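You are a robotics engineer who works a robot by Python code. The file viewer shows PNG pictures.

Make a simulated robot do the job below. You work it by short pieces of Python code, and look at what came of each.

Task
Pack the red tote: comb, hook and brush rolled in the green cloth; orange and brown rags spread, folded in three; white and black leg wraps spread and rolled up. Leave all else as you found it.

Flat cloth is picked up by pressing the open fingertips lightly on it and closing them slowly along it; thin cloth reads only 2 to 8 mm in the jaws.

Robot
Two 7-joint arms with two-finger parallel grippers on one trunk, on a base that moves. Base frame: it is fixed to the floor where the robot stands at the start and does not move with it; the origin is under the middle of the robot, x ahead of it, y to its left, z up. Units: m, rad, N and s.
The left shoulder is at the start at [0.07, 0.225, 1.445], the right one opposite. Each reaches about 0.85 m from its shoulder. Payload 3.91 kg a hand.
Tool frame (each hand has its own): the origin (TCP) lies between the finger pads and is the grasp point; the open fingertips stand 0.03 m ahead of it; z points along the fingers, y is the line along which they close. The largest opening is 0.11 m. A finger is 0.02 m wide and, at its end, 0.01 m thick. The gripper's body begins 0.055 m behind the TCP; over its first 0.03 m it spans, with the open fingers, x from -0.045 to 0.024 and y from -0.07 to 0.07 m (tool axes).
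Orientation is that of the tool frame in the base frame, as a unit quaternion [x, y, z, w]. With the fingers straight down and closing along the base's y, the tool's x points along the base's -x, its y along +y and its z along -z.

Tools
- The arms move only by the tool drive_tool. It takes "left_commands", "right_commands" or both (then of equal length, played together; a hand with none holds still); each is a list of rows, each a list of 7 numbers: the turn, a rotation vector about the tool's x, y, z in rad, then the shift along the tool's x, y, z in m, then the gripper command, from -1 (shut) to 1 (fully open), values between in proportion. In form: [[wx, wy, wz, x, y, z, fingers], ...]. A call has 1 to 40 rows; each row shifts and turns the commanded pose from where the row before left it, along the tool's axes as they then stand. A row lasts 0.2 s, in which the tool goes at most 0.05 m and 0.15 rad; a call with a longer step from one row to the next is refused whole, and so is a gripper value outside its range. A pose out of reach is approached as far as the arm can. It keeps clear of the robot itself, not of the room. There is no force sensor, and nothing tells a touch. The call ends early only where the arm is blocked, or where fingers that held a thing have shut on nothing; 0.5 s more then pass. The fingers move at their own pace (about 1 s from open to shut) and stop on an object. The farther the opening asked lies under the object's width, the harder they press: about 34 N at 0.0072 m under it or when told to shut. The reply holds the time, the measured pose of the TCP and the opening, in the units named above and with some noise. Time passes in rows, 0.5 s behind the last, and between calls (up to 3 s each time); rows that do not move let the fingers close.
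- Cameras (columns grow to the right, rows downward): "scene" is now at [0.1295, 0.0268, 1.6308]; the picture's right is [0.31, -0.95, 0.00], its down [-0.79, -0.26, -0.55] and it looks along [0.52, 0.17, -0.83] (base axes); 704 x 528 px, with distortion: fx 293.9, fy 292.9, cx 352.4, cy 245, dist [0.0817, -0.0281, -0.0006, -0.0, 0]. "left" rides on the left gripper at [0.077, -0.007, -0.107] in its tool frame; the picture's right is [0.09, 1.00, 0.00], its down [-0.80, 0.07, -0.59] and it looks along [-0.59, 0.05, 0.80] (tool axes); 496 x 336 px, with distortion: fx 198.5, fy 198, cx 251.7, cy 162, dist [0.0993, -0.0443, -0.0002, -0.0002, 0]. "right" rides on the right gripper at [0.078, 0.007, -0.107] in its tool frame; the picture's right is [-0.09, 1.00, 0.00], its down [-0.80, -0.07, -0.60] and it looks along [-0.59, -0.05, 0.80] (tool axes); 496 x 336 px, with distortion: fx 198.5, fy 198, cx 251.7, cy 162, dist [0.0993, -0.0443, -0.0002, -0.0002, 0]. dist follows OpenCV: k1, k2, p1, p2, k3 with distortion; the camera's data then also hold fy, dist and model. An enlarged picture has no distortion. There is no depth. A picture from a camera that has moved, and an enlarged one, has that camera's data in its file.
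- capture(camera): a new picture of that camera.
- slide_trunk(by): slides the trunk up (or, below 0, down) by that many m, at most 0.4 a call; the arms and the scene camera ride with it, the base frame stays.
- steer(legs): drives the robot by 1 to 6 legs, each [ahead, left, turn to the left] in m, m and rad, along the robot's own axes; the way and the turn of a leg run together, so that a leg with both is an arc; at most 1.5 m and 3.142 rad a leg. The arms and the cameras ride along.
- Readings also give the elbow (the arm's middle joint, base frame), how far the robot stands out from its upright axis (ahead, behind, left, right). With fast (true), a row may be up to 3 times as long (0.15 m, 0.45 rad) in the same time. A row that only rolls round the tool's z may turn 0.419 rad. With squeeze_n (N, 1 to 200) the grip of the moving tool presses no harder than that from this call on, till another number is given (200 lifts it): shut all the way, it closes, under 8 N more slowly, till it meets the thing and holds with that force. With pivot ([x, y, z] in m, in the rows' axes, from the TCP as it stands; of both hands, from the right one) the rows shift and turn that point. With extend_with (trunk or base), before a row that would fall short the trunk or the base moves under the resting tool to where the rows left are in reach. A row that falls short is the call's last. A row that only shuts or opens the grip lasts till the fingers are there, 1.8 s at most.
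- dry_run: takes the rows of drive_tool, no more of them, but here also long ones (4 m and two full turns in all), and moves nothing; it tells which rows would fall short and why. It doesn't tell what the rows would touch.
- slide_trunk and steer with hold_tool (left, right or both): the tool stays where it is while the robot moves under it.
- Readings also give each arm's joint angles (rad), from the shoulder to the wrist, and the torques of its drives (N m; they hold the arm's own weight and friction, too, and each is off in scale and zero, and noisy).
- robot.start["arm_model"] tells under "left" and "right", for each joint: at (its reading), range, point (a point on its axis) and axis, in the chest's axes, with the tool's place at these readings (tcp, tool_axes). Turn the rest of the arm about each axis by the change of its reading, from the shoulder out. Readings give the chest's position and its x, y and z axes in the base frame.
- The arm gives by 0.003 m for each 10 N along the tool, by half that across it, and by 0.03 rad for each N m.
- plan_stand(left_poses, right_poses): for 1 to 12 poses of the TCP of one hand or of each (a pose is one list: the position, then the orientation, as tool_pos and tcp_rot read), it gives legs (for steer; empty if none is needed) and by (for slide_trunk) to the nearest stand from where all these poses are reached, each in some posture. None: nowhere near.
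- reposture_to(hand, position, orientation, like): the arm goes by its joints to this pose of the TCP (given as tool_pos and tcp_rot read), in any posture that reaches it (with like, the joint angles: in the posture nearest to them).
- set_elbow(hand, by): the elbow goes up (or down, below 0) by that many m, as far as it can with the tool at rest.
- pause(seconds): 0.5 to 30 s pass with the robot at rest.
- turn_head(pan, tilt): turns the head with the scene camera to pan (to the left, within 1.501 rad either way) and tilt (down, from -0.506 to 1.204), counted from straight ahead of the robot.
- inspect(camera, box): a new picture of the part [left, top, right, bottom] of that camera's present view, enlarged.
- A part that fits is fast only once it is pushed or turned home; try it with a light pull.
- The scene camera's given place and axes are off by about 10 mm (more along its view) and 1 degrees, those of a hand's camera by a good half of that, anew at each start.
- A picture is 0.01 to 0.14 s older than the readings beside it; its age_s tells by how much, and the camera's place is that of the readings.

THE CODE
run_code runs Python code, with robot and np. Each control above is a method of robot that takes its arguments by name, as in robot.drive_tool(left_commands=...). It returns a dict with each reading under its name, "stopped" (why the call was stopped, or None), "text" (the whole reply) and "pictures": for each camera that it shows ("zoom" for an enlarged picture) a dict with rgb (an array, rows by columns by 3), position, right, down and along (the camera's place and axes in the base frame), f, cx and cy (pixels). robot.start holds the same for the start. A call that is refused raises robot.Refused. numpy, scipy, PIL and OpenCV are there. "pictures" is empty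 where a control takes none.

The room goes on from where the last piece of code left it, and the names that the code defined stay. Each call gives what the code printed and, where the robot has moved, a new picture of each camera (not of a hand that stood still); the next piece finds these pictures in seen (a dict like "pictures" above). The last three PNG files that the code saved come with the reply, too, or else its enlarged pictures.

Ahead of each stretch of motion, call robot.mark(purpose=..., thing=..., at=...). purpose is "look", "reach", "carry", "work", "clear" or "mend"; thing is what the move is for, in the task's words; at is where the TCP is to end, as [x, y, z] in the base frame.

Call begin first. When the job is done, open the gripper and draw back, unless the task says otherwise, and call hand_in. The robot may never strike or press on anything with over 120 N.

Request:
begin()

```text
The code runs in /workdir/runs/start0.
clock: 0.0
left_tool_pos: [0.4099, 0.4568, 0.9976]
left_tcp_rot: [0.001, 1.0, -0.001, 0.0]
left_width: 0.11
left_joint angles: [0.094, 0.042, 0.634, 1.639, -0.115, -1.738, -0.524]
left_joint torques: [11.64, 5.87, -0.17, 10.59, -0.08, -0.09, 0.04]
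left_elbow: [0.114, 0.249, 1.149]
right_tool_pos: [0.3754, 0.0082, 1.0009]
right_tcp_rot: [0.0, 1.0, 0.0, -0.001]
right_width: 0.11
right_joint angles: [0.007, -0.009, -0.649, 1.745, -0.012, -1.754, 0.661]
right_joint torques: [7.02, -4.87, 0.3, 12.12, -0.01, -0.02, 0.15]
right_elbow: [0.088, -0.21, 1.145]
trunk travel left (down, up): [-0.94, 0.0]
robot x, y, heading: [0.0009, -0.0009, -0.001]
stands out: [0.46, 0.26, 0.53, 0.29]
chest position: [0.0039, 0.002, 1.4448]
chest axes: [[1.0, 0.0, -0.0027], [0.0, 1.0, -0.0014], [0.0027, 0.0014, 1.0]]
head pan, tilt: [0.318, 0.984]
at 0 s; pictures: scene, right, left
```

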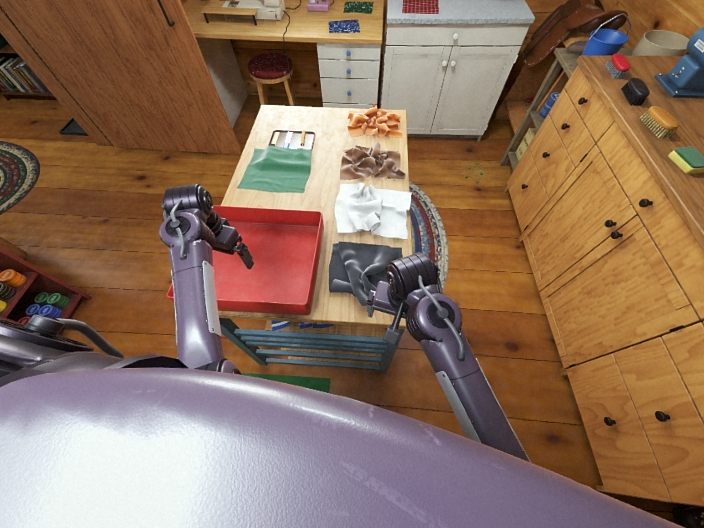

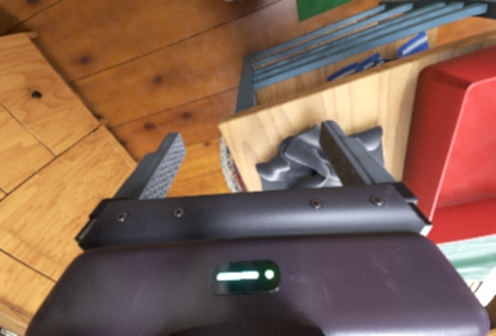

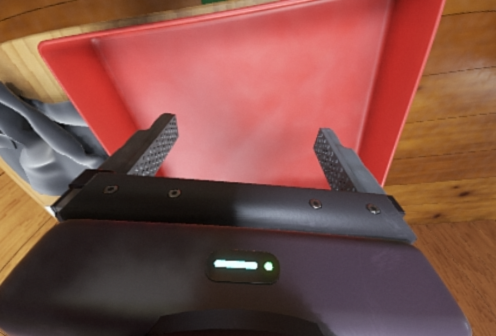

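```python
print(robot.start.keys())
print({k:v for k,v in robot.start.items() if k not in('pictures','text')})
s=robot.start['pictures']['scene']
print({k:v for k,v in s.items() if k!='rgb'})
r=robot.inspect(camera='scene',box=[160,80,460,380])
r=robot.inspect(camera='scene',box=[220,100,330,200])
r=robot.inspect(camera='scene',box=[320,95,430,195])
print({k:v for k,v in r['pictures']['zoom'].items() if k!='rgb'})
```

```text
dict_keys(['stopped', 'text', 'clock', 'left_tool_pos', 'left_tcp_rot', 'left_width', 'left_joint angles', 'left_joint torques', 'left_elbow', 'right_tool_pos', 'right_tcp_rot', 'right_width', 'right_joint angles', 'right_joint torques', 'right_elbow', 'trunk travel left (down, up)', 'robot x, y, heading', 'stands out', 'chest position', 'chest axes', 'head pan, tilt', 'pictures', 'arm_model'])
{'stopped': None, 'clock': 0.0, 'left_tool_pos': [0.4099, 0.4568, 0.9976], 'left_tcp_rot': [0.001, 1.0, -0.001, 0.0], 'left_width': 0.11, 'left_joint angles': [0.094, 0.042, 0.634, 1.639, -0.115, -1.738, -0.524], 'left_joint torques': [11.64, 5.87, -0.17, 10.59, -0.08, -0.09, 0.04], 'left_elbow': [0.114, 0.249, 1.149], 'right_tool_pos': [0.3754, 0.0082, 1.0009], 'right_tcp_rot': [0.0, 1.0, 0.0, -0.001], 'right_width': 0.11, 'right_joint angles': [0.007, -0.009, -0.649, 1.745, -0.012, -1.754, 0.661], 'right_joint torques': [7.02, -4.87, 0.3, 12.12, -0.01, -0.02, 0.15], 'right_elbow': [0.088, -0.21, 1.145], 'trunk travel left (down, up)': [-0.94, 0.0], 'robot x, y, heading': [0.0009, -0.0009, -0.001], 'stands out': [0.46, 0.26, 0.53, 0.29], 'chest position': [0.0039, 0.002, 1.4448], 'chest axes': [[1.0, 0.0, -0.0027], [0.0, 1.0, -0.0014], [0.0027, 0.0014, 1.0]], 'head pan, tilt': [0.318, 0.984], 'arm_model': {'left': {'at': [0.09372, 0.04224, 0.63425, 1.63921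, -0.11449, -1.73905, -0.52395], 'range': [[-1.15192, 2.96706], [-0.40143, 2.56563], [-2.56563, 2.56563], [0.03491, 2.51327], [-1.46608, 1.46608], [-2.00713, 2.00713], [-3.00197, 3.00197]], 'point': [[0.0661, 0.153, 0.0006], [0.0661, 0.223, 0.0007], [0.0747, 0.2269, -0.0888], [0.1109, 0.2479, -0.2956], [0.3394, 0.417, -0.2665], [0.4034, 0.4539, -0.2536], [0.4037, 0.4539, -0.3086]], 'axis': [[0.0, -1.0, -0.0014], [0.9954, -0.0001, 0.0963], [-0.0962, -0.0435, 0.9944], [0.5931, -0.8048, 0.0221], [-0.1507, -0.0839, 0.985], [0.4989, -0.8667, 0.0025], [-0.0057, -0.0004, 1.0]], 'slides': [False, False, False, False, False, False, False], 'tcp': [0.4044, 0.454, -0.4436], 'tool_axes': [[-1.0, 0.0017, -0.0057], [0.0017, 1.0, 0.0004], [0.0057, 0.0004, -1.0]]}, 'right': {'at': [0.00785, -0.00838, -0.64996, 1.74533, -0.01239, -1.75475, 0.66235], 'range': [[-1.15192, 2.96706], [-0.40143, 2.56563], [-2.56563, 2.56563], [0.03491, 2.51327], [-1.46608, 1.46608], [-2.00713, 2.00713], [-3.00197, 3.00197]], 'point': [[0.0661, -0.157, 0.0002], [0.0661, -0.227, 0.0001], [0.067, -0.2261, -0.0899], [0.0851, -0.212, -0.2996], [0.311, -0.0403, -0.2658], [0.3691, 0.005, -0.2517], [0.3693, 0.0051, -0.3067]], 'axis': [[0.0, -1.0, -0.0014], [-0.9999, 0.0, -0.0105], [0.0105, 0.0098, -0.9999], [0.6052, -0.7961, -0.0014], [0.1486, 0.1147, -0.9822], [0.6148, -0.7887, 0.0009], [0.0044, 0.0024, -1.0]], 'slides': [False, False, False, False, False, False, False], 'tcp': [0.3699, 0.0055, -0.4417], 'tool_axes': [[-1.0, 0.0002, -0.0044], [0.0002, 1.0, 0.0024], [0.0044, 0.0024, -1.0]]}}}
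{'position': array([0.1295, 0.0268, 1.6308]), 'right': array([ 3.117e-01, -9.502e-01,  5.000e-04]), 'down': array([-0.7928, -0.2603, -0.5512]), 'along': array([ 0.5238,  0.1714, -0.8344]), 'f': 293.9, 'cx': 352.4, 'cy': 245.0, 'fy': 292.9, 'dist': array([ 0.0817, -0.0281, -0.0006, -0.    ,  0.    ]), 'model': 'radial', 'age_s': 0.02}
{'position': array([0.1295, 0.0268, 1.6308]), 'right': array([ 3.117e-01, -9.502e-01,  5.000e-04]), 'down': array([-0.7928, -0.2603, -0.5512]), 'along': array([ 0.5238,  0.1714, -0.8344]), 'f': 1577.2, 'cx': 232.0, 'cy': 791.8, 'age_s': 0.02}
at 0 s; pictures: 002_zoom.png, 003_zoom.png, 004_zoom.png
```

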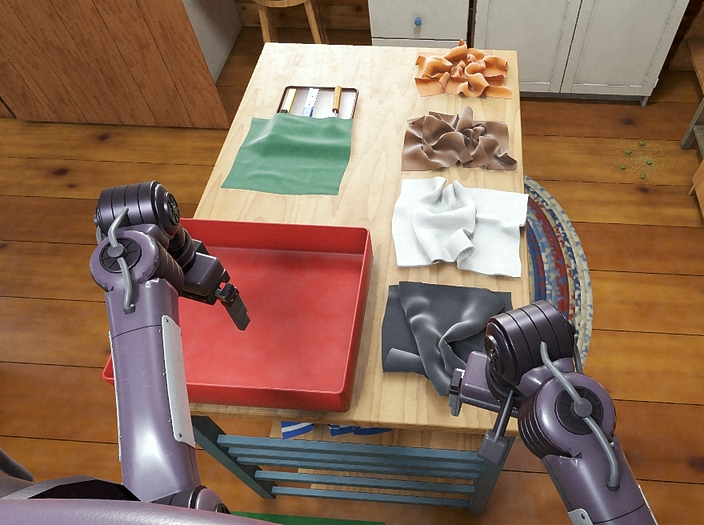

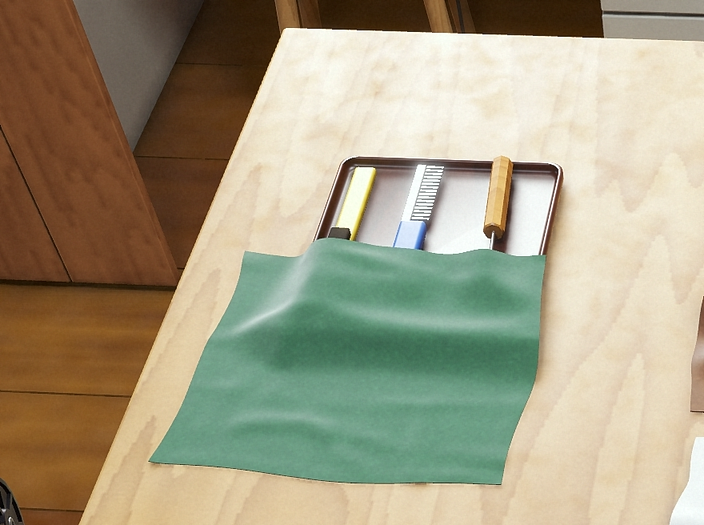

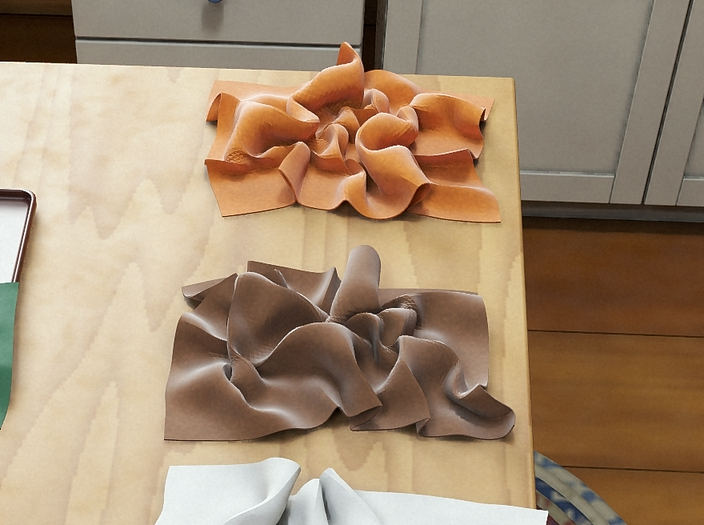

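```python
import cv2
from PIL import Image
from scipy.spatial.transform import Rotation as Rot
np.set_printoptions(precision=4,suppress=True)
def ray(p,uv):
    u,v=uv
    fy=p.get('fy',p['f'])
    if 'dist' in p and p['dist'] is not None:
        K=np.array([[p['f'],0,p['cx']],[0,fy,p['cy']],[0,0,1.]])
        xy=cv2.undistortPoints(np.array([[[u,v]]],float),K,np.array(p['dist'],float))[0,0]
    else:
        xy=np.array([(u-p['cx'])/p['f'],(v-p['cy'])/fy])
    d=np.array(p['right'])*xy[0]+np.array(p['down'])*xy[1]+np.array(p['along'])
    return np.array(p['position'],float),d/np.linalg.norm(d)
def onz(p,uv,z):
    o,d=ray(p,uv); return o+d*(z-o[2])/d[2]
def proj(p,X):
    X=np.atleast_2d(X)-np.array(p['position'])
    c=np.stack([X@np.array(p['right']),X@np.array(p['down']),X@np.array(p['along'])],-1)
    x=c[:,0]/c[:,2];y=c[:,1]/c[:,2]
    if 'dist' in p and p['dist'] is not None:
        k1,k2,p1,p2,k3=p['dist'];r2=x*x+y*y;f=1+k1*r2+k2*r2*r2+k3*r2**3
        x,y=x*f+2*p1*x*y+p2*(r2+2*x*x),y*f+p1*(r2+2*y*y)+2*p2*x*y
    return np.stack([x*p['f']+p['cx'],y*p.get('fy',p['f'])+p['cy']],-1)
def tri(*obs):
    A=np.zeros((3,3));b=np.zeros(3);rs=[]
    for p,uv in obs:
        o,d=ray(p,uv);M=np.eye(3)-np.outer(d,d);A+=M;b+=M@o;rs.append((o,M))
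    X=np.linalg.solve(A,b)
    return X,[round(float(np.linalg.norm(M@(X-o))),4) for o,M in rs]
def save(img,name,scale=1):
    im=Image.fromarray(np.asarray(img).astype(np.uint8))
    if scale!=1: im=im.resize((int(im.width*scale),int(im.height*scale)),Image.LANCZOS)
    im.save(name)
S0=robot.start['pictures']
za=robot.inspect(camera='scene',box=[320,170,430,253])['pictures']['zoom']
zb=robot.inspect(camera='scene',box=[315,235,435,325])['pictures']['zoom']
zc=robot.inspect(camera='right',box=[200,20,460,200])['pictures']['zoom']
```

```text
at 0 s; pictures: 005_zoom.png, 006_zoom.png, 007_zoom.png
```

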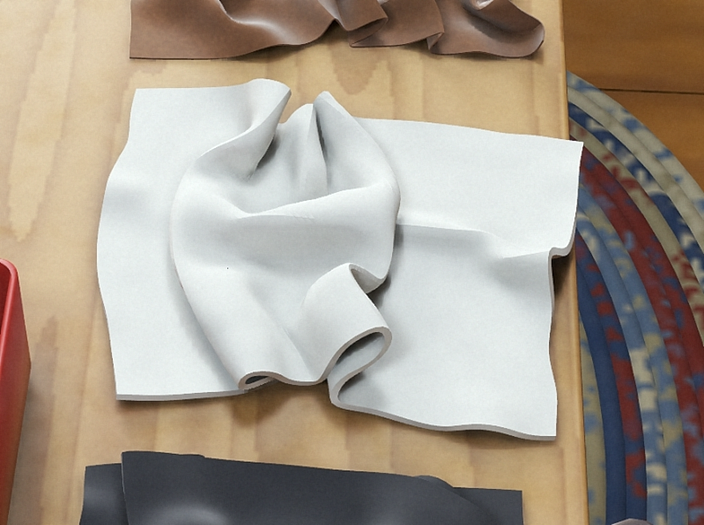

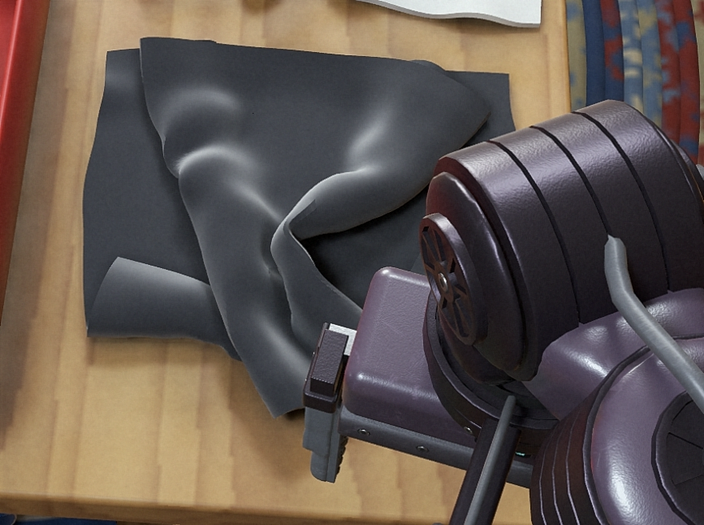

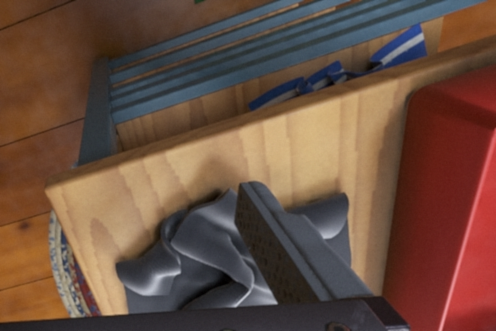

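```python
print(tri((zb,(87,337)),(zc,(348,197))))
print(tri((zb,(87,337)),(zc,(347,193))))
zd=robot.inspect(camera='scene',box=[260,270,350,338])['pictures']['zoom']
ze=robot.inspect(camera='left',box=[0,10,200,146])['pictures']['zoom']
zf=robot.inspect(camera='right',box=[340,20,496,126])['pictures']['zoom']
```

```text
(array([0.458 , 0.2039, 0.8217]), [0.0037, 0.0037])
(array([0.459 , 0.2058, 0.8156]), [0.0023, 0.0023])
at 0 s; pictures: 008_zoom.png, 009_zoom.png, 010_zoom.png
```

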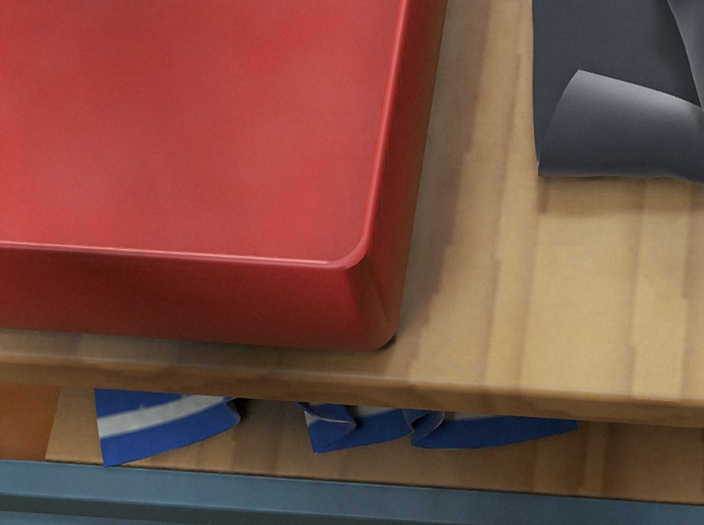

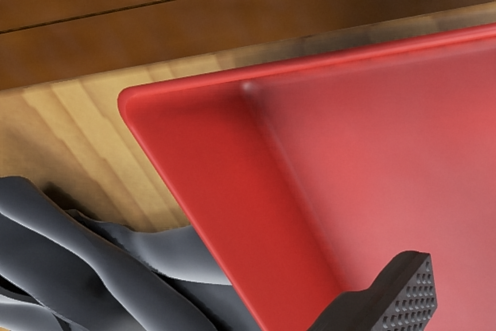

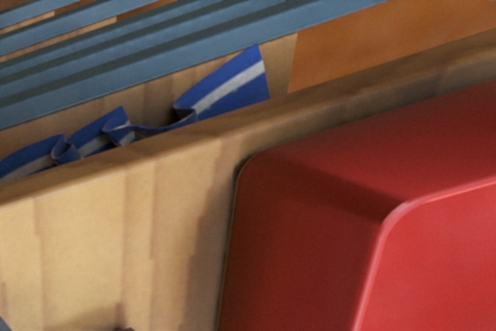

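```python
print('rim',tri((zd,(355,260)),(ze,(122,94)),(zf,(393,213))))
print('rim',tri((zd,(355,260)),(zf,(393,213))))
print('rim',tri((zd,(355,260)),(ze,(122,94))))
print('rim',tri((ze,(122,94)),(zf,(393,213))))
print('foot',tri((zd,(390,342)),(zf,(241,163))))
print('blue',tri((zd,(104,466)),(zf,(258,44))))
zt=0.81
sc=S0['scene']
for n,uv in dict(farL=(262,105),farR=(406,110),nearE=(330,322),nearE2=(225,314),rE=(411,250),lE=(222,204)).items():
    print(n,onz(sc,uv,zt))
print(onz(zc,(47,187),zt))
def topview(p,z,x0,x1,y0,y1,res=0.001,yaw=0.0):
    # image: up=+u(ahead), left=+v
    us=np.arange(x1,x0,-res);vs=np.arange(y1,y0,-res)
    U,V=np.meshgrid(us,vs,indexing='ij')
    c,s=np.cos(yaw),np.sin(yaw)
    X=np.stack([c*U-s*V,s*U+c*V,np.full_like(U,z)],-1).reshape(-1,3)
    uv=proj(p,X).reshape(U.shape+(2,)).astype(np.float32)
    return cv2.remap(p['rgb'],uv[...,0],uv[...,1],cv2.INTER_CUBIC)
zz=robot.inspect(camera='scene',box=[140,80,460,340])['pictures']['zoom']
save(topview(zz,zt,0.2,1.6,-0.2,1.1,0.0015),'top.png')
```

```text
rim (array([0.3833, 0.2452, 0.8735]), [0.0016, 0.0058, 0.0056])
rim (array([0.3844, 0.2421, 0.8789]), [0.0027, 0.0027])
rim (array([0.3812, 0.2445, 0.8707]), [0.003, 0.003])
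rim (array([0.3832, 0.2466, 0.874 ]), [0.0056, 0.0056])
foot (array([0.3853, 0.2397, 0.799 ]), [0.003, 0.003])
blue (array([0.3727, 0.4231, 0.5161]), [0.0071, 0.0071])
farL [1.2677 0.8497 0.81  ]
farR [1.4463 0.1938 0.81  ]
nearE [0.3752 0.1739 0.81  ]
nearE2 [0.3063 0.4669 0.81  ]
rE [0.6862 0.0055 0.81  ]
lE [0.6669 0.6998 0.81  ]
[ 0.4359 -0.0504  0.81  ]
at 0 s; pictures: top.png
```

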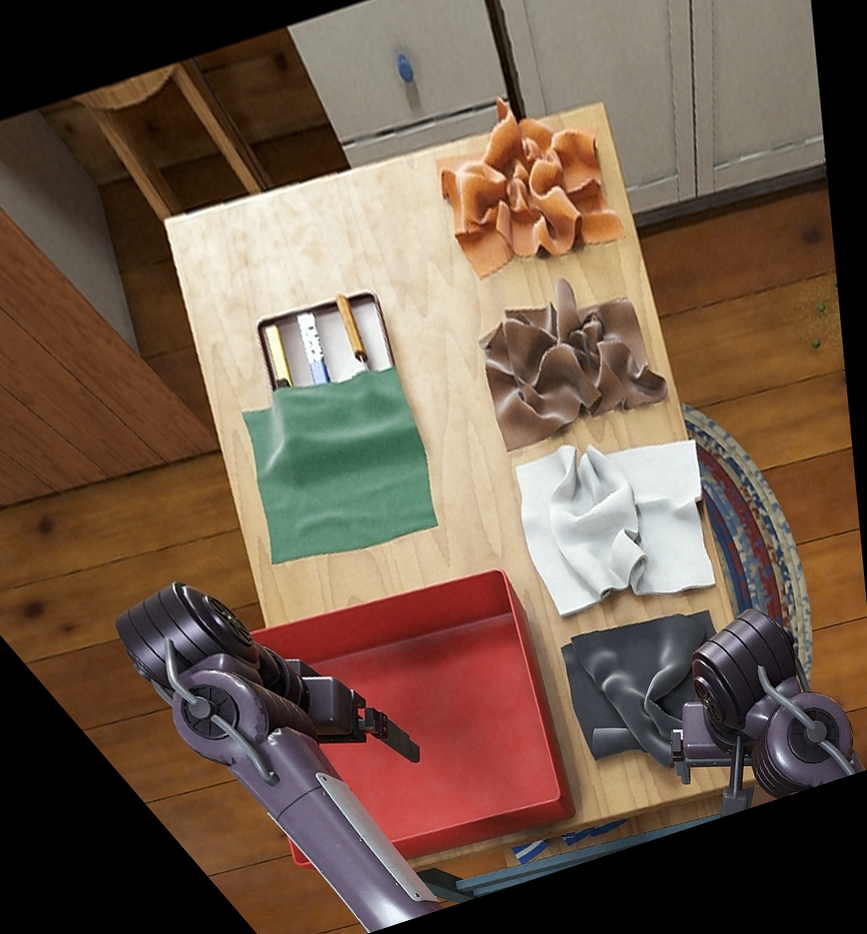

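```python
for n,uv in dict(wardA=(242,153),wardB=(92,143),cabA=(507,187),cabB=(520,236),cabC=(563,368),cabD=(604,492),whiteA=(383,134),whiteB=(482,139),shelfleg=(503,165),redA=(90,297),redB=(58,335),stool=(294,105),rug=(447,250),green=(329,379)).items():
    print(n,onz(sc,uv,0.0))
im=topview(sc,0.0,-0.5,2.8,-1.5,2.5,0.004,yaw=0.255).copy()
def uv2px(u,v): return (int((2.5-v)/0.004),int((2.8-u)/0.004))
c,s=np.cos(.255),np.sin(.255)
def toT(X): return np.array([c*X[0]+s*X[1],-s*X[0]+c*X[1]])
cs=[onz(sc,(262,105),.8),onz(sc,(406,110),.8),onz(zc,(47,187),.8)]
cs.append(cs[0]+cs[2]-cs[1])
print([toT(x) for x in cs])
cv2.polylines(im,[np.array([uv2px(*toT(x)) for x in cs])],True,(0,255,255),2)
cv2.circle(im,uv2px(0,0),int(.3/.004),(255,255,0),2)
save(im,'floor.png')
```

```text
wardA [1.7327 1.5051 0.    ]
wardB [1.4384 2.6794 0.    ]
cabA [ 2.0071 -0.572   0.    ]
cabB [ 1.568  -0.6725  0.    ]
cabC [ 0.7748 -0.8811  0.    ]
cabD [ 0.3131 -1.0043  0.    ]
whiteA [2.3436 0.4711 0.    ]
whiteB [ 2.5233 -0.3459  0.    ]
shelfleg [ 2.2445 -0.5305  0.    ]
redA [0.3449 1.6748 0.    ]
redB [0.1221 1.6628 0.    ]
stool [2.4914 1.3811 0.    ]
rug [ 1.3084 -0.2369  0.    ]
green [0.3434 0.2205 0.    ]
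[array([1.457 , 0.5087]), array([ 1.4644, -0.1794]), array([ 0.413, -0.162]), array([0.4056, 0.526 ])]
at 0 s; pictures: floor.png
```

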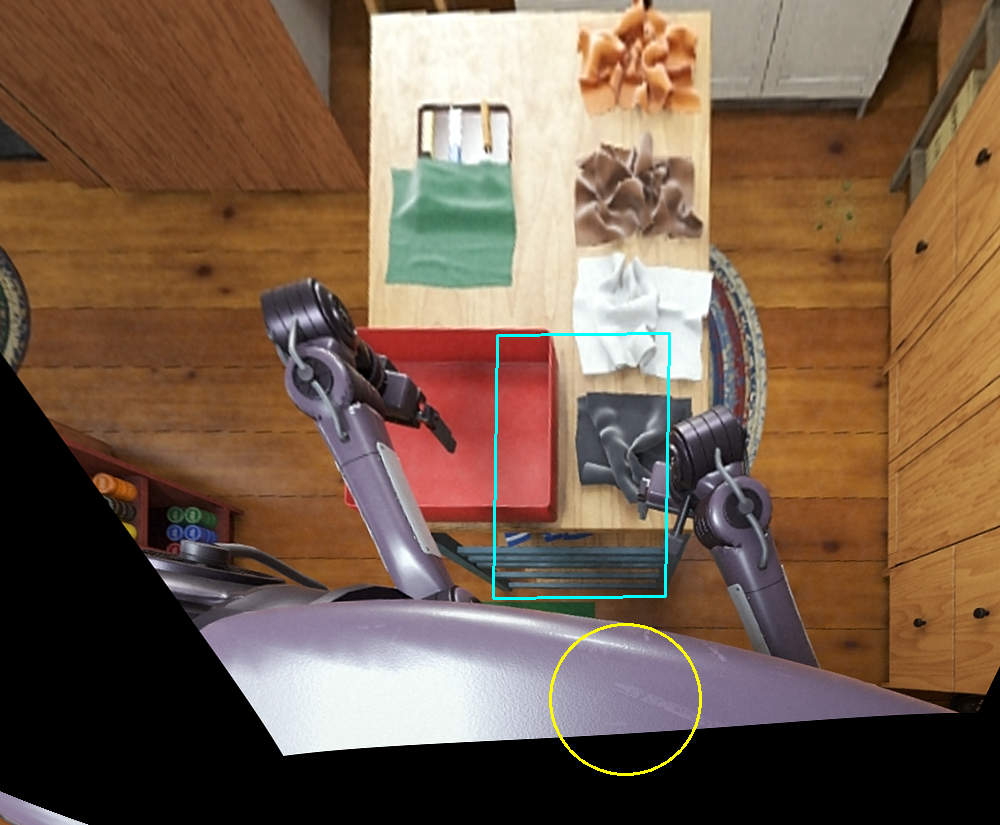

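```python
import time, os
print(os.cpu_count())
try:
    import numba; print('numba')
except Exception as e: print(e)
robot.mark(purpose='look',thing='way round the table to the green cloth',at=[0.41,0.457,0.998])
r=robot.turn_head(pan=1.35,tilt=0.85)
print(r['text'])
```

```text
2
No module named 'numba'
clock: 1.7
left_tool_pos: [0.4101, 0.4569, 0.9974]
left_tcp_rot: [0.001, 1.0, -0.002, 0.0]
left_width: 0.11
left_joint angles: [0.096, 0.044, 0.634, 1.637, -0.115, -1.74, -0.524]
left_joint torques: [11.7, 6.11, -0.25, 10.78, -0.04, -0.1, 0.06]
left_elbow: [0.115, 0.25, 1.149]
right_tool_pos: [0.3751, 0.0082, 1.0007]
right_tcp_rot: [0.0, 1.0, -0.001, -0.001]
right_width: 0.11
right_joint angles: [0.009, -0.009, -0.651, 1.745, -0.012, -1.756, 0.663]
right_joint torques: [7.06, -5.1, 0.29, 12.15, 0.08, -0.05, 0.1]
right_elbow: [0.088, -0.21, 1.145]
trunk travel left (down, up): [-0.94, 0.0]
robot x, y, heading: [0.0009, -0.0009, -0.001]
stands out: [0.46, 0.26, 0.53, 0.29]
chest position: [0.0039, 0.0021, 1.4448]
chest axes: [[1.0, 0.0, -0.0027], [0.0, 1.0, -0.0014], [0.0027, 0.0014, 1.0]]
head pan, tilt: [1.351, 0.85]
at 2 s; pictures: scene
```

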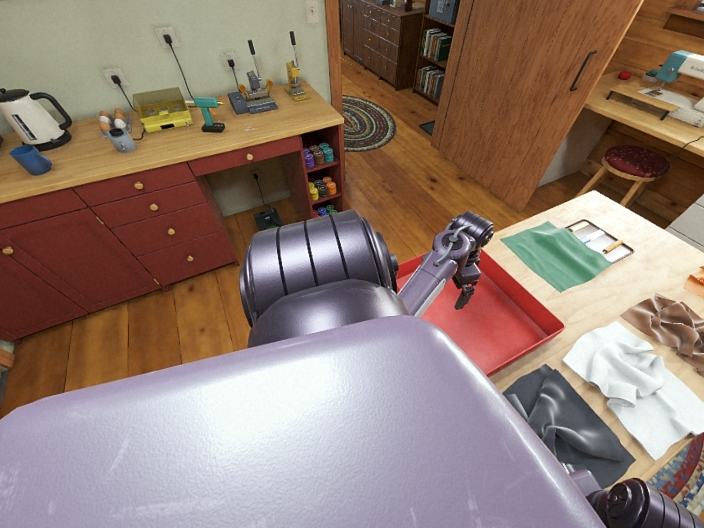

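```python
S1=r['pictures']['scene']
YAW=0.255
RT=Rot.from_euler('z',YAW)
def T(X): return RT.inv().apply(X)      # base -> table axes
def B(X): return RT.apply(X)            # table axes -> base
for n,uv,z in [('c1',(236,262),0),('c2',(20,337),0),('top',(344,119),0.88),('top2',(0,202),0.88),('ward',(523,210),0),('tabfarL',(594,190),.8)]:
    print(n,T(onz(S1,uv,z)))
print('farL',T(tri((S1,(594,190)),(sc,(262,105)))[0]))
for uv in [(565,326),]: print('tote',T(onz(S1,uv,.875)))
for uv in [(322,211),(309,308),(168,297),(212,206)]: print('tote',T(onz(sc,uv,.875)))
for uv in [(237,187),(305,193),(312,150),(254,148)]: print('green',T(onz(sc,uv,.80)))
AM=robot.start['arm_model']
def fk(hand,q,full=False):
    m=AM[hand];R=np.eye(3);t=np.zeros(3);pts=[];axs=[]
    for i in range(7):
        a=np.array(m['axis'][i]);a=a/np.linalg.norm(a);p=np.array(m['point'][i])
        pts.append(R@p+t);axs.append(R@a)
        th=q[i]-m['at'][i];K=np.array([[0,-a[2],a[1]],[a[2],0,-a[0]],[-a[1],a[0],0]])
        Ri=np.eye(3)+np.sin(th)*K+(1-np.cos(th))*K@K
        t=t+R@(p-Ri@p);R=R@Ri
    P=R@np.array(m['tcp'])+t;Rt=R@np.array(m['tool_axes']).T
    return (P,Rt,np.array(pts),np.array(axs)) if full else (P,Rt)
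for h in('left','right'):
    P,Rt,pts,axs=fk(h,np.zeros(7),True);print(h,P,'\n',Rt,'\n',np.c_[pts,axs])
```

```text
Traceback (most recent call last):
  File "code7", line 2, in <module>
    S1=r['pictures']['scene']
       ~~~~~~~~~~~~~^^^^^^^^^
KeyError: 'scene'
at 2 s; pictures: none, as the robot has not moved
```

```python
S1=seen['scene']
YAW=0.255
RT=Rot.from_euler('z',YAW)
def T(X): return RT.inv().apply(X)      # base -> table axes
def B(X): return RT.apply(X)            # table axes -> base
for n,uv,z in [('c1',(236,262),0),('c2',(20,337),0),('top',(344,119),0.88),('top2',(0,202),0.88),('ward',(523,210),0),('tabfarL',(594,190),.8)]:
    print(n,T(onz(S1,uv,z)))
print('farL',T(tri((S1,(594,190)),(sc,(262,105)))[0]))
for uv in [(565,326),]: print('tote',T(onz(S1,uv,.875)))
for uv in [(322,211),(309,308),(168,297),(212,206)]: print('tote',T(onz(sc,uv,.875)))
for uv in [(237,187),(305,193),(312,150),(254,148)]: print('green',T(onz(sc,uv,.80)))
AM=robot.start['arm_model']
def fk(hand,q,full=False):
    m=AM[hand];R=np.eye(3);t=np.zeros(3);pts=[];axs=[]
    for i in range(7):
        a=np.array(m['axis'][i]);a=a/np.linalg.norm(a);p=np.array(m['point'][i])
        pts.append(R@p+t);axs.append(R@a)
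        th=q[i]-m['at'][i];K=np.array([[0,-a[2],a[1]],[a[2],0,-a[0]],[-a[1],a[0],0]])
        Ri=np.eye(3)+np.sin(th)*K+(1-np.cos(th))*K@K
        t=t+R@(p-Ri@p);R=R@Ri
    P=R@np.array(m['tcp'])+t;Rt=R@np.array(m['tool_axes']).T
    return (P,Rt,np.array(pts),np.array(axs)) if full else (P,Rt)
for h in('left','right'):
    P,Rt,pts,axs=fk(h,np.zeros(7),True);print(h,P,'\n',Rt,'\n',np.c_[pts,axs])
```

```text
c1 [-0.0472  1.5793  0.    ]
c2 [-1.2142  1.5891  0.    ]
top [0.7728 1.4881 0.88  ]
top2 [-0.6682  1.4509  0.88  ]
ward [2.1407 1.048  0.    ]
tabfarL [1.5025 0.5239 0.8   ]
farL [1.3757 0.4798 0.8634]
tote [0.7766 0.1396 0.875 ]
tote [0.7599 0.1333 0.875 ]
tote [0.4199 0.1276 0.875 ]
tote [0.4314 0.5084 0.875 ]
tote [0.7563 0.4976 0.875 ]
green [0.9189 0.4848 0.8   ]
green [0.9067 0.2222 0.8   ]
green [1.1544 0.2286 0.8   ]
green [1.1478 0.4744 0.8   ]
left [ 0.0683  0.2241 -0.8494] 
 [[-1.     -0.      0.0029]
 [-0.      1.      0.0014]
 [-0.0029  0.0014 -1.    ]] 
 [[ 0.0661  0.153   0.0006  0.     -1.     -0.0014]
 [ 0.0661  0.223   0.0007  1.      0.      0.0027]
 [ 0.0663  0.2231 -0.0893 -0.0027 -0.0013  1.    ]
 [ 0.0869  0.2234 -0.2993  0.     -1.     -0.0014]
 [ 0.0677  0.2237 -0.5844  1.      0.0001  0.0028]
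 [ 0.0679  0.2238 -0.6594  0.0001 -1.     -0.0014]
 [ 0.068   0.2239 -0.7144 -0.0029 -0.0014  1.    ]]
right [ 0.0682 -0.2257 -0.85  ] 
 [[-1.      0.      0.0027]
 [-0.      1.      0.0014]
 [-0.0027  0.0014 -1.    ]] 
 [[ 0.0661 -0.157   0.0002  0.     -1.     -0.0014]
 [ 0.0661 -0.227   0.0001 -1.     -0.     -0.0027]
 [ 0.0663 -0.2269 -0.0899  0.0027  0.0014 -1.    ]
 [ 0.0868 -0.2266 -0.2999 -0.     -1.     -0.0014]
 [ 0.0675 -0.2262 -0.585  -1.      0.     -0.0027]
 [ 0.0677 -0.2261 -0.66   -0.     -1.     -0.0013]
 [ 0.0678 -0.226  -0.715   0.0027  0.0014 -1.    ]]
at 2 s; pictures: none, as the robot has not moved
```

```python
last={}
def upd(r):
    last.update({k:v for k,v in r.items() if k not in('pictures','text')})
    if r.get('stopped'): print('STOPPED:',r['stopped'])
    return r
def baseT():
    x,y,h=last['robot x, y, heading'];p=T([x,y,0]);return np.array([p[0],p[1],h-YAW])
def leg_to(frm,to):
    # constant body twist from pose frm to pose to (u,v,heading)
    d=Rot.from_euler('z',-frm[2]).apply([to[0]-frm[0],to[1]-frm[1],0])[:2];th=to[2]-frm[2]
    if abs(th)>1e-6:
        V=np.array([[np.sin(th),-(1-np.cos(th))],[1-np.cos(th),np.sin(th)]])/th
        d=np.linalg.solve(V,d)
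    return [float(d[0]),float(d[1]),float(th)]
def mark(purpose,thing,atT): robot.mark(purpose=purpose,thing=thing,at=[float(x) for x in B(atT)])
upd(r)
p0=baseT();way=[p0,np.array([0,0.62,-0.255]),np.array([0.41,0.94,-np.pi/2]),np.array([0.98,0.87,-np.pi/2])]
legs=[leg_to(a,b) for a,b in zip(way[:-1],way[1:])];print(legs)
mark('reach','green cloth',[0.99,0.49,1.0])
upd(robot.turn_head(pan=0.0,tilt=1.1))
r=upd(robot.steer(legs=legs));print(r['text']);print(baseT())
```

```text
[[-0.15759256586730294, 0.6007725471793013, 0.0010000000000000009], [-0.002703610213901881, 0.5595935418334672, -1.3157963267948967], [0.07000000000000008, 0.5700000000000001, 0.0]]
STOPPED: stopped in leg 1: the robot was blocked (the scanner: something stands in the base's way); the commanded pose is now the measured one
clock: 10.9
left_tool_pos: [0.2872, 0.8953, 0.9998]
left_tcp_rot: [-0.005, 1.0, -0.002, 0.001]
left_width: 0.11
left_joint angles: [0.112, 0.061, 0.614, 1.597, -0.11, -1.733, -0.51]
left_joint torques: [12.34, 6.19, -0.13, 10.7, -0.06, -0.09, 0.03]
left_elbow: [0.003, 0.69, 1.15]
right_tool_pos: [0.2583, 0.4461, 1.0029]
right_tcp_rot: [-0.006, 1.0, -0.001, 0.0]
right_width: 0.11
right_joint angles: [0.024, -0.028, -0.628, 1.707, -0.016, -1.751, 0.646]
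right_joint torques: [7.18, -4.93, 0.26, 12.01, 0.01, -0.03, 0.11]
right_elbow: [-0.018, 0.23, 1.146]
trunk travel left (down, up): [-0.94, 0.0]
robot x, y, heading: [-0.1128, 0.4325, 0.016]
stands out: [0.46, 0.27, 0.53, 0.29]
chest position: [-0.1262, 0.4353, 1.4463]
chest axes: [[0.9999, 0.012, 0.0084], [-0.012, 0.9999, -0.0014], [-0.0085, 0.0013, 1.0]]
head pan, tilt: [0.0, 1.1]
stopped in leg 1: the robot was blocked (the scanner: something stands in the base's way); the commanded pose is now the measured one
[-0.0001  0.447  -0.239 ]
at 11 s; pictures: scene, right, left
```

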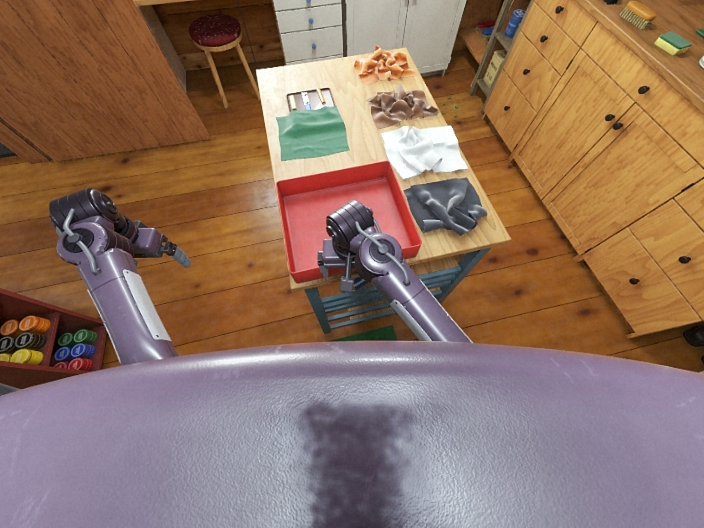

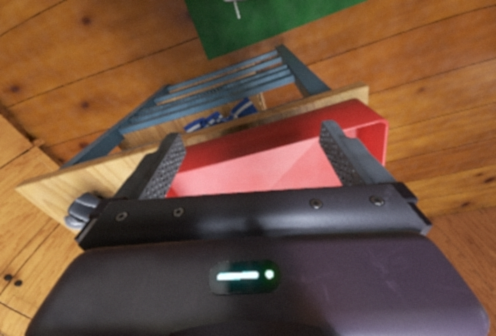

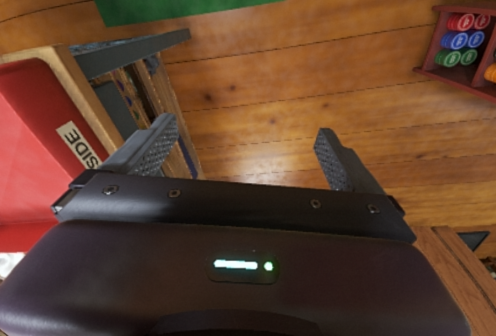

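```python
S2=dict(seen)
a=robot.inspect(camera='right',box=[150,0,400,100])['pictures']['zoom']
b=robot.inspect(camera='left',box=[0,0,330,200])['pictures']['zoom']
for uv in [(208,59),(185,0),(370,0),(238,10)]: print('matR',T(onz(S2['right'],uv,0)))
for uv in [(106,26),(95,0),(282,0),(412,69),(434,7)]: print('matL',T(onz(S2['left'],uv,0)))
for uv in [(0,0),(248,0),(495,0)]: print('fovL',T(onz(S2['left'],uv,0)))
print(T(onz(S0['right'],(300,21),0)),T(onz(S0['right'],(296,0),0)))
```

```text
matR [0.3975 0.1258 0.    ]
matR [0.1717 0.1347 0.    ]
matR [0.4267 0.868  0.    ]
matR [0.2723 0.3341 0.    ]
matL [0.3917 0.1536 0.    ]
matL [0.3011 0.1605 0.    ]
matL [0.4175 0.9338 0.    ]
matL [0.791  1.5494 0.    ]
matL [0.5457 1.5668 0.    ]
fovL [ 0.2012 -0.2673  0.    ]
fovL [0.3948 0.7929 0.    ]
fovL [0.5422 1.8395 0.    ]
[0.4023 0.1274 0.    ] [0.3269 0.1248 0.    ]
at 11 s; pictures: 017_zoom.png, 018_zoom.png
```

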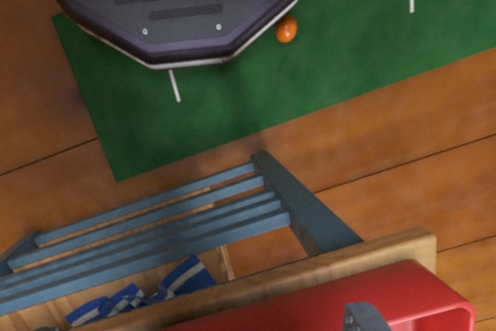

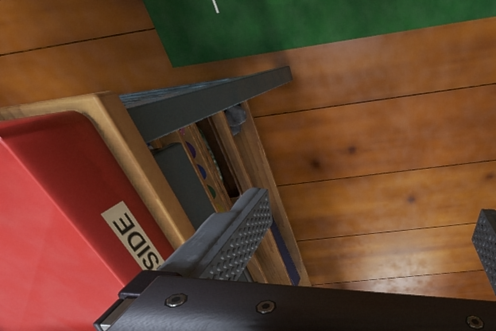

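```python
def inrobot(X):
    x,y,h=last['robot x, y, heading'];return Rot.from_euler('z',-h).apply(np.array(X)-[x,y,0])
ball=onz(a,(287,29),0.021);print('ball',T(ball),inrobot(ball))
for uv in [(65,0),(95,35),(152,67),(233,60),(280,22),(297,0)]:
    print(uv,inrobot(onz(a,uv,0.04)),inrobot(onz(a,uv,0.15)))
for uv in [(52,16),(117,181),(495,48),(412,10),(178,100)]: print(T(onz(a,uv,0.005)))
c_=robot.inspect(camera='left',box=[60,0,440,100])['pictures']['zoom']
d_=robot.inspect(camera='right',box=[180,0,420,60])['pictures']['zoom']
```

```text
ball [0.26  0.579 0.021] [0.2215 0.1898 0.021 ]
(65, 0) [ 0.1413 -0.2381  0.04  ] [ 0.157  -0.2121  0.15  ]
(95, 35) [ 0.1967 -0.1936  0.04  ] [ 0.2067 -0.1721  0.15  ]
(152, 67) [ 0.2567 -0.0889  0.04  ] [ 0.2606 -0.0782  0.15  ]
(233, 60) [0.2608 0.0781 0.04  ] [0.2643 0.0716 0.15  ]
(280, 22) [0.211  0.1728 0.04  ] [0.2196 0.1565 0.15  ]
(297, 0) [0.1822 0.2046 0.04  ] [0.1937 0.1851 0.15  ]
[0.0863 0.1384 0.005 ]
[0.4015 0.1284 0.005 ]
[0.4301 0.9856 0.005 ]
[0.3126 0.8241 0.005 ]
[0.2982 0.3285 0.005 ]
at 11 s; pictures: 019_zoom.png, 020_zoom.png
```

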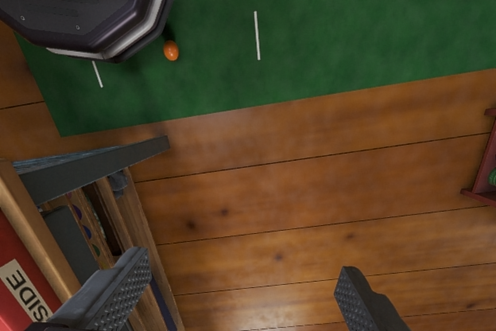

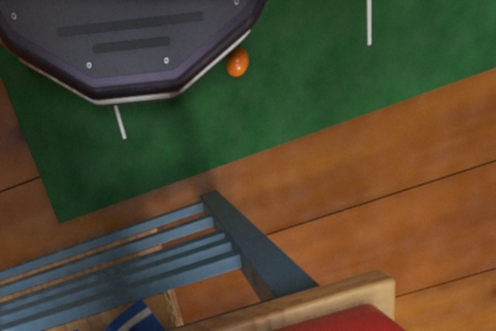

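```python
p0=baseT();way=[p0,np.array([-0.19,0.50,p0[2]]),np.array([0.26,1.04,-np.pi/2]),np.array([0.98,0.87,-np.pi/2])]
legs=[leg_to(a,b) for a,b in zip(way[:-1],way[1:])];print(legs)
mark('reach','green cloth',[0.99,0.49,1.0])
r=upd(robot.steer(legs=legs));print(r['text']);print(baseT())
```

```text
[[-0.1970990141601434, 0.006559309452812311, 0.0], [-0.15806643485049426, 0.7410188485507438, -1.3317963267948967], [0.1700000000000002, 0.72, 0.0]]
clock: 20.8
left_tool_pos: [1.2786, 0.8183, 0.9971]
left_tcp_rot: [0.612, 0.791, -0.002, -0.002]
left_width: 0.11
left_joint angles: [0.093, 0.04, 0.634, 1.644, -0.115, -1.742, -0.524]
left_joint torques: [11.52, 5.56, -0.05, 10.66, -0.12, -0.12, 0.0]
left_elbow: [1.002, 1.052, 1.148]
right_tool_pos: [0.8357, 0.7382, 1.0006]
right_tcp_rot: [0.612, 0.791, 0.0, -0.001]
right_width: 0.11
right_joint angles: [0.005, -0.007, -0.648, 1.749, -0.012, -1.756, 0.661]
right_joint torques: [6.68, -4.73, 0.3, 12.1, 0.06, -0.05, 0.11]
right_elbow: [0.55, 0.961, 1.145]
trunk travel left (down, up): [-0.94, 0.0]
robot x, y, heading: [0.7328, 1.1029, -1.316]
stands out: [0.46, 0.26, 0.53, 0.29]
chest position: [0.7378, 1.0957, 1.4448]
chest axes: [[0.2526, -0.9676, -0.0032], [0.9676, 0.2526, -0.0032], [0.0039, -0.0023, 1.0]]
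head pan, tilt: [0.0, 1.1]
cut short: leg 2
[ 0.9873  0.8824 -1.571 ]
at 21 s; pictures: scene, right, left
```

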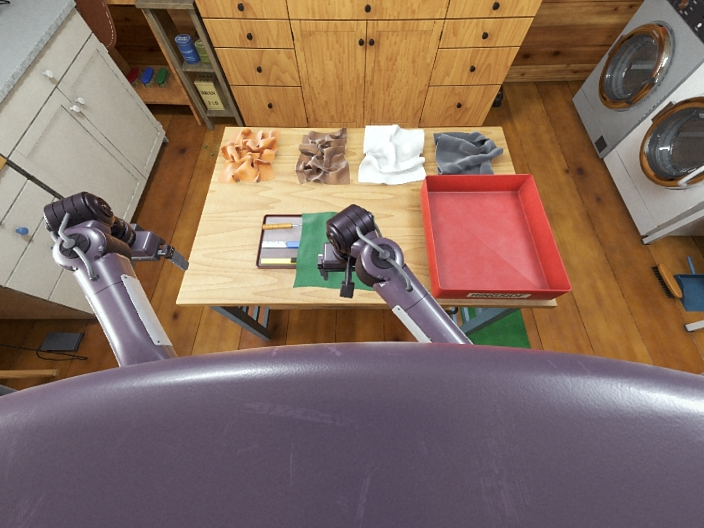

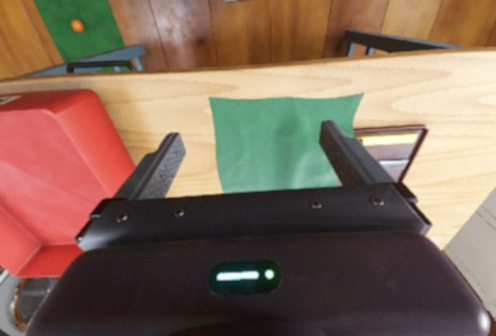

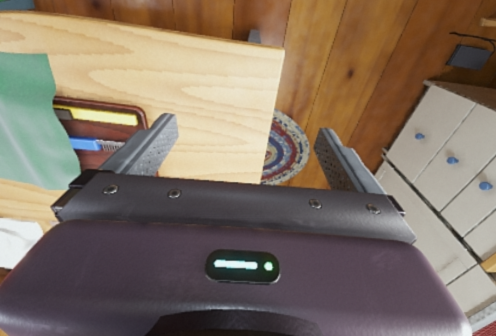

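```python
S3=dict(seen)
print('ball',T(onz(S3['right'],(78,25),0.024)))
z1=robot.inspect(camera='scene',box=[245,195,385,300])['pictures']['zoom']
z2=robot.inspect(camera='left',box=[0,40,200,200])['pictures']['zoom']
z3=robot.inspect(camera='right',box=[190,60,450,220])['pictures']['zoom']
```

```text
ball [0.2451 0.5877 0.024 ]
at 21 s; pictures: 023_zoom.png, 024_zoom.png, 025_zoom.png
```

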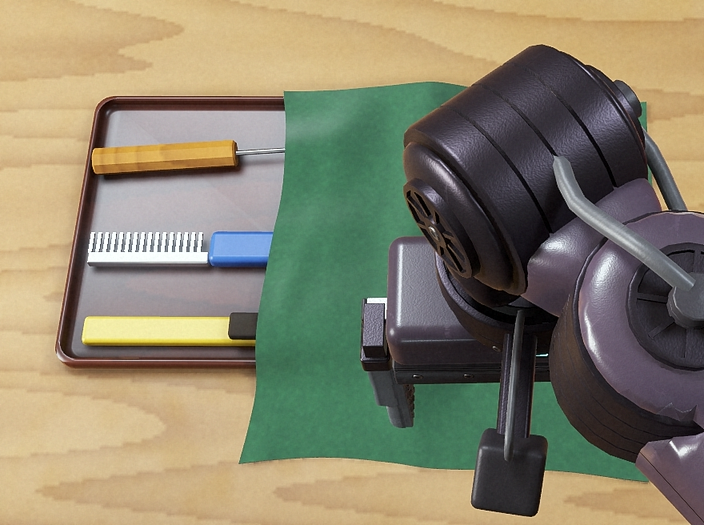

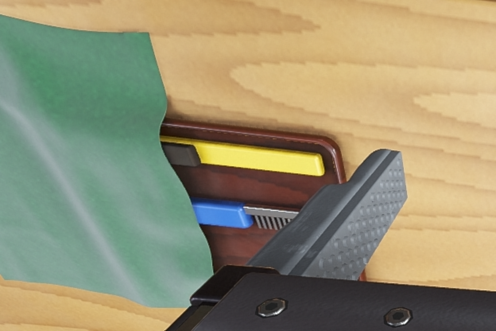

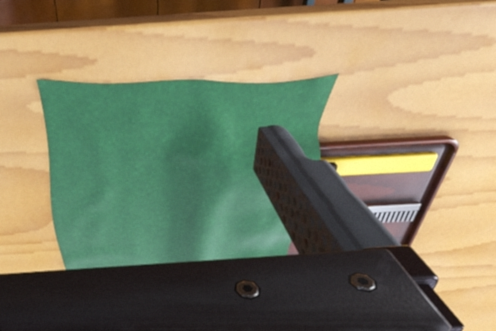

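```python
z4=robot.inspect(camera='scene',box=[410,165,590,305])['pictures']['zoom']
z5=robot.inspect(camera='scene',box=[210,110,360,200])['pictures']['zoom']
z6=robot.inspect(camera='scene',box=[352,110,512,200])['pictures']['zoom']
```

```text
at 21 s; pictures: 026_zoom.png, 027_zoom.png, 028_zoom.png
```

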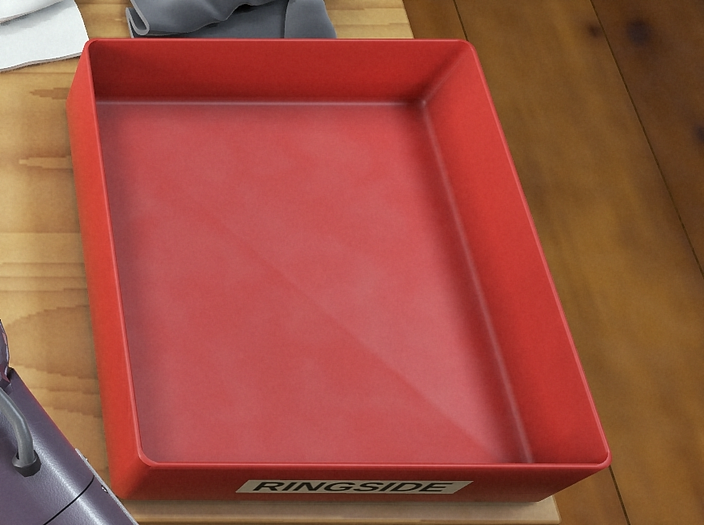

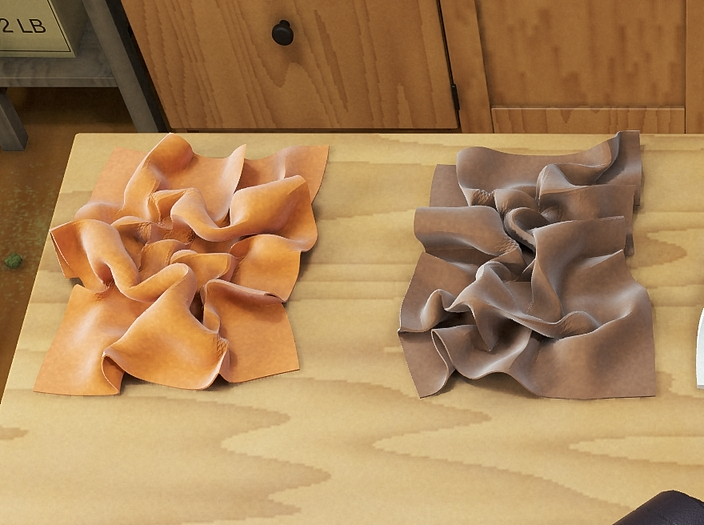

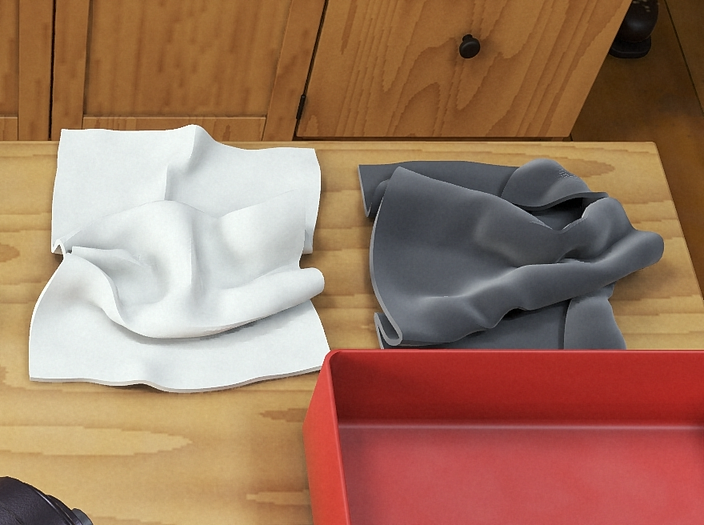

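```python
def tt(*o):
    X,e=tri(*o);return T(X),e
print('green nearL',tt((z1,(239,463)),(z2,(149,32)),(z3,(339,73))))
print('green nearL',tt((z2,(149,32)),(z3,(339,73))),tt((z1,(239,463)),(z3,(339,73))),tt((z1,(239,463)),(z2,(149,32))))
print('green nearR',tt((z1,(649,482)),(z3,(37,79))))
print('green farL',tt((z1,(284,91)),(z2,(183,308))))
print('brush end',tt((z1,(83,341)),(z2,(320,154)),(z3,(438,153))))
print('tray corner',tt((z1,(59,359)),(z2,(334,139)),(z3,(455,140))))
print('table corner',tt((S3['scene'],(177,303)),(S3['left'],(284,47))))
for n,uv in dict(a=(177,303),b=(557,306),c=(225,127),d=(501,127)).items(): print(n,T(onz(S3['scene'],uv,.8)))
for uv in [(239,463),(649,482),(284,91),(647,103)]: print(T(onz(z1,uv,.8)))
for uv in [(88,42),(470,42),(608,464),(143,464)]: print('rim',T(onz(z4,uv,.875)))
```

```text
green nearL (array([1.1646, 0.4713, 0.7904]), [0.0031, 0.0027, 0.0057])
green nearL (array([1.165 , 0.47  , 0.7912]), [0.0042, 0.0042]) (array([1.1625, 0.4719, 0.796 ]), [0.0043, 0.0043]) (array([1.1642, 0.4737, 0.7884]), [0.0001, 0.0001])
green nearR (array([0.92  , 0.4774, 0.7704]), [0.002, 0.002])
green farL (array([1.1421, 0.2631, 0.8514]), [0.0084, 0.0084])
brush end (array([1.263 , 0.3967, 0.8   ]), [0.0036, 0.0026, 0.0061])
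tray corner (array([1.2756, 0.4078, 0.7976]), [0.0038, 0.0036, 0.0071])
table corner (array([1.4838, 0.5138, 0.7847]), [0.002, 0.002])
a [1.4754 0.52   0.8   ]
b [0.4238 0.5266 0.8   ]
c [ 1.4738 -0.1667  0.8   ]
d [ 0.4222 -0.168   0.8   ]
[1.1618 0.4777 0.8   ]
[0.9226 0.4891 0.8   ]
[1.1554 0.2202 0.8   ]
[0.9149 0.2291 0.8   ]
rim [0.7534 0.128  0.875 ]
rim [0.4247 0.1272 0.875 ]
rim [0.4285 0.5052 0.875 ]
rim [0.7568 0.5055 0.875 ]
at 21 s; pictures: none, as the robot has not moved
```

```python
def rotvec(M): return Rot.from_matrix(M).as_rotvec()
def ik(hand,P,R,q0=None,tries=6,margin=0.03,rng=np.random.default_rng(0)):
    rg=np.array(AM[hand]['range']);lo=rg[:,0]+margin;hi=rg[:,1]-margin
    lo=lo.copy();lo[3]=0.15;lo[1]=max(lo[1],-0.15)
    best=None
    for t in range(tries):
        q=np.array(AM[hand]['at'] if q0 is None else q0,float)
        if t>0: q=np.clip(q+rng.normal(size=7)*np.array([.5,.5,.6,.4,.4,.4,1.5]),lo,hi)
        for it in range(60):
            p,Rt,pts,axs=fk(hand,q,True)
            e=np.r_[P-p,0.3*rotvec(R@Rt.T)]
            if np.linalg.norm(e)<3e-4: return q
            J=np.r_[np.cross(axs,p-pts).T,0.3*axs.T]
            free=np.ones(7,bool)
            for k in range(3):
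                Jf=J*free
                dq=Jf.T@np.linalg.solve(Jf@Jf.T+4e-4*np.eye(6),e)
                bad=((q<=lo+1e-6)&(dq<0))|((q>=hi-1e-6)&(dq>0))
                if not bad.any():break
                free&=~bad
            m=np.abs(dq).max()
            if m>0.4:dq*=0.4/m
            q=np.clip(q+dq,lo,hi)
    return None
def Rtool(camdir,tilt=0.0,tiltdir=None):
    # fingers down, tool +x (camera side) along horizontal angle camdir; then fingers swung by tilt toward horizontal angle tiltdir
    x=np.array([np.cos(camdir),np.sin(camdir),0]);z=np.array([0,0,-1.]);R=np.stack([x,np.cross(z,x),z],1)
    if tilt!=0:
        d=np.array([np.cos(tiltdir),np.sin(tiltdir),0]);R=Rot.from_rotvec(np.cross(z,d)*tilt).as_matrix()@R
    return R
D=np.deg2rad
t0=time.time()
print('fore-aft tilt (+ = fingers away), right hand, camera outward, y=-0.07')
for dz in (0,0.1,0.2):
  for x in (0.34,0.42,0.5,0.58,0.66):
    ok=[a for a in range(-70,71,10) if ik('right',np.array([x,-0.07,0.84-1.445+dz]),Rtool(D(-90),D(a),0),tries=3) is not None]
    print(dz,x,ok[:1],ok[-1:],len(ok))
print('side tilt (+ = fingers to left), right hand, camera to robot')
for dz in (0,0.15):
 for y in (-0.25,-0.05):
  for x in (0.42,0.52):
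    ok=[a for a in range(-70,71,10) if ik('right',np.array([x,y,0.84-1.445+dz]),Rtool(D(180),D(a),D(90)),tries=3) is not None]
    print(dz,y,x,ok[:1],ok[-1:],len(ok))
print(time.time()-t0)
import shutil;print(shutil.which('gcc'),shutil.which('cc'))
```

```text
fore-aft tilt (+ = fingers away), right hand, camera outward, y=-0.07
0 0.34 [-30] [70] 11
0 0.42 [-20] [70] 10
0 0.5 [-10] [70] 9
0 0.58 [10] [70] 7
0 0.66 [] [] 0
0.1 0.34 [-20] [70] 10
0.1 0.42 [-30] [70] 11
0.1 0.5 [-10] [70] 9
0.1 0.58 [0] [70] 8
0.1 0.66 [20] [70] 6
0.2 0.34 [-50] [70] 9
0.2 0.42 [0] [70] 8
0.2 0.5 [-20] [70] 10
0.2 0.58 [0] [70] 8
0.2 0.66 [10] [70] 7
side tilt (+ = fingers to left), right hand, camera to robot
0 -0.25 0.42 [-60] [60] 13
0 -0.25 0.52 [-40] [30] 8
0 -0.05 0.42 [-30] [70] 11
0 -0.05 0.52 [0] [40] 5
0.15 -0.25 0.42 [-40] [70] 10
0.15 -0.25 0.52 [-70] [70] 15
0.15 -0.05 0.42 [-30] [50] 7
0.15 -0.05 0.52 [-30] [70] 9
13.989645957946777
None None
at 21 s; pictures: none, as the robot has not moved
```

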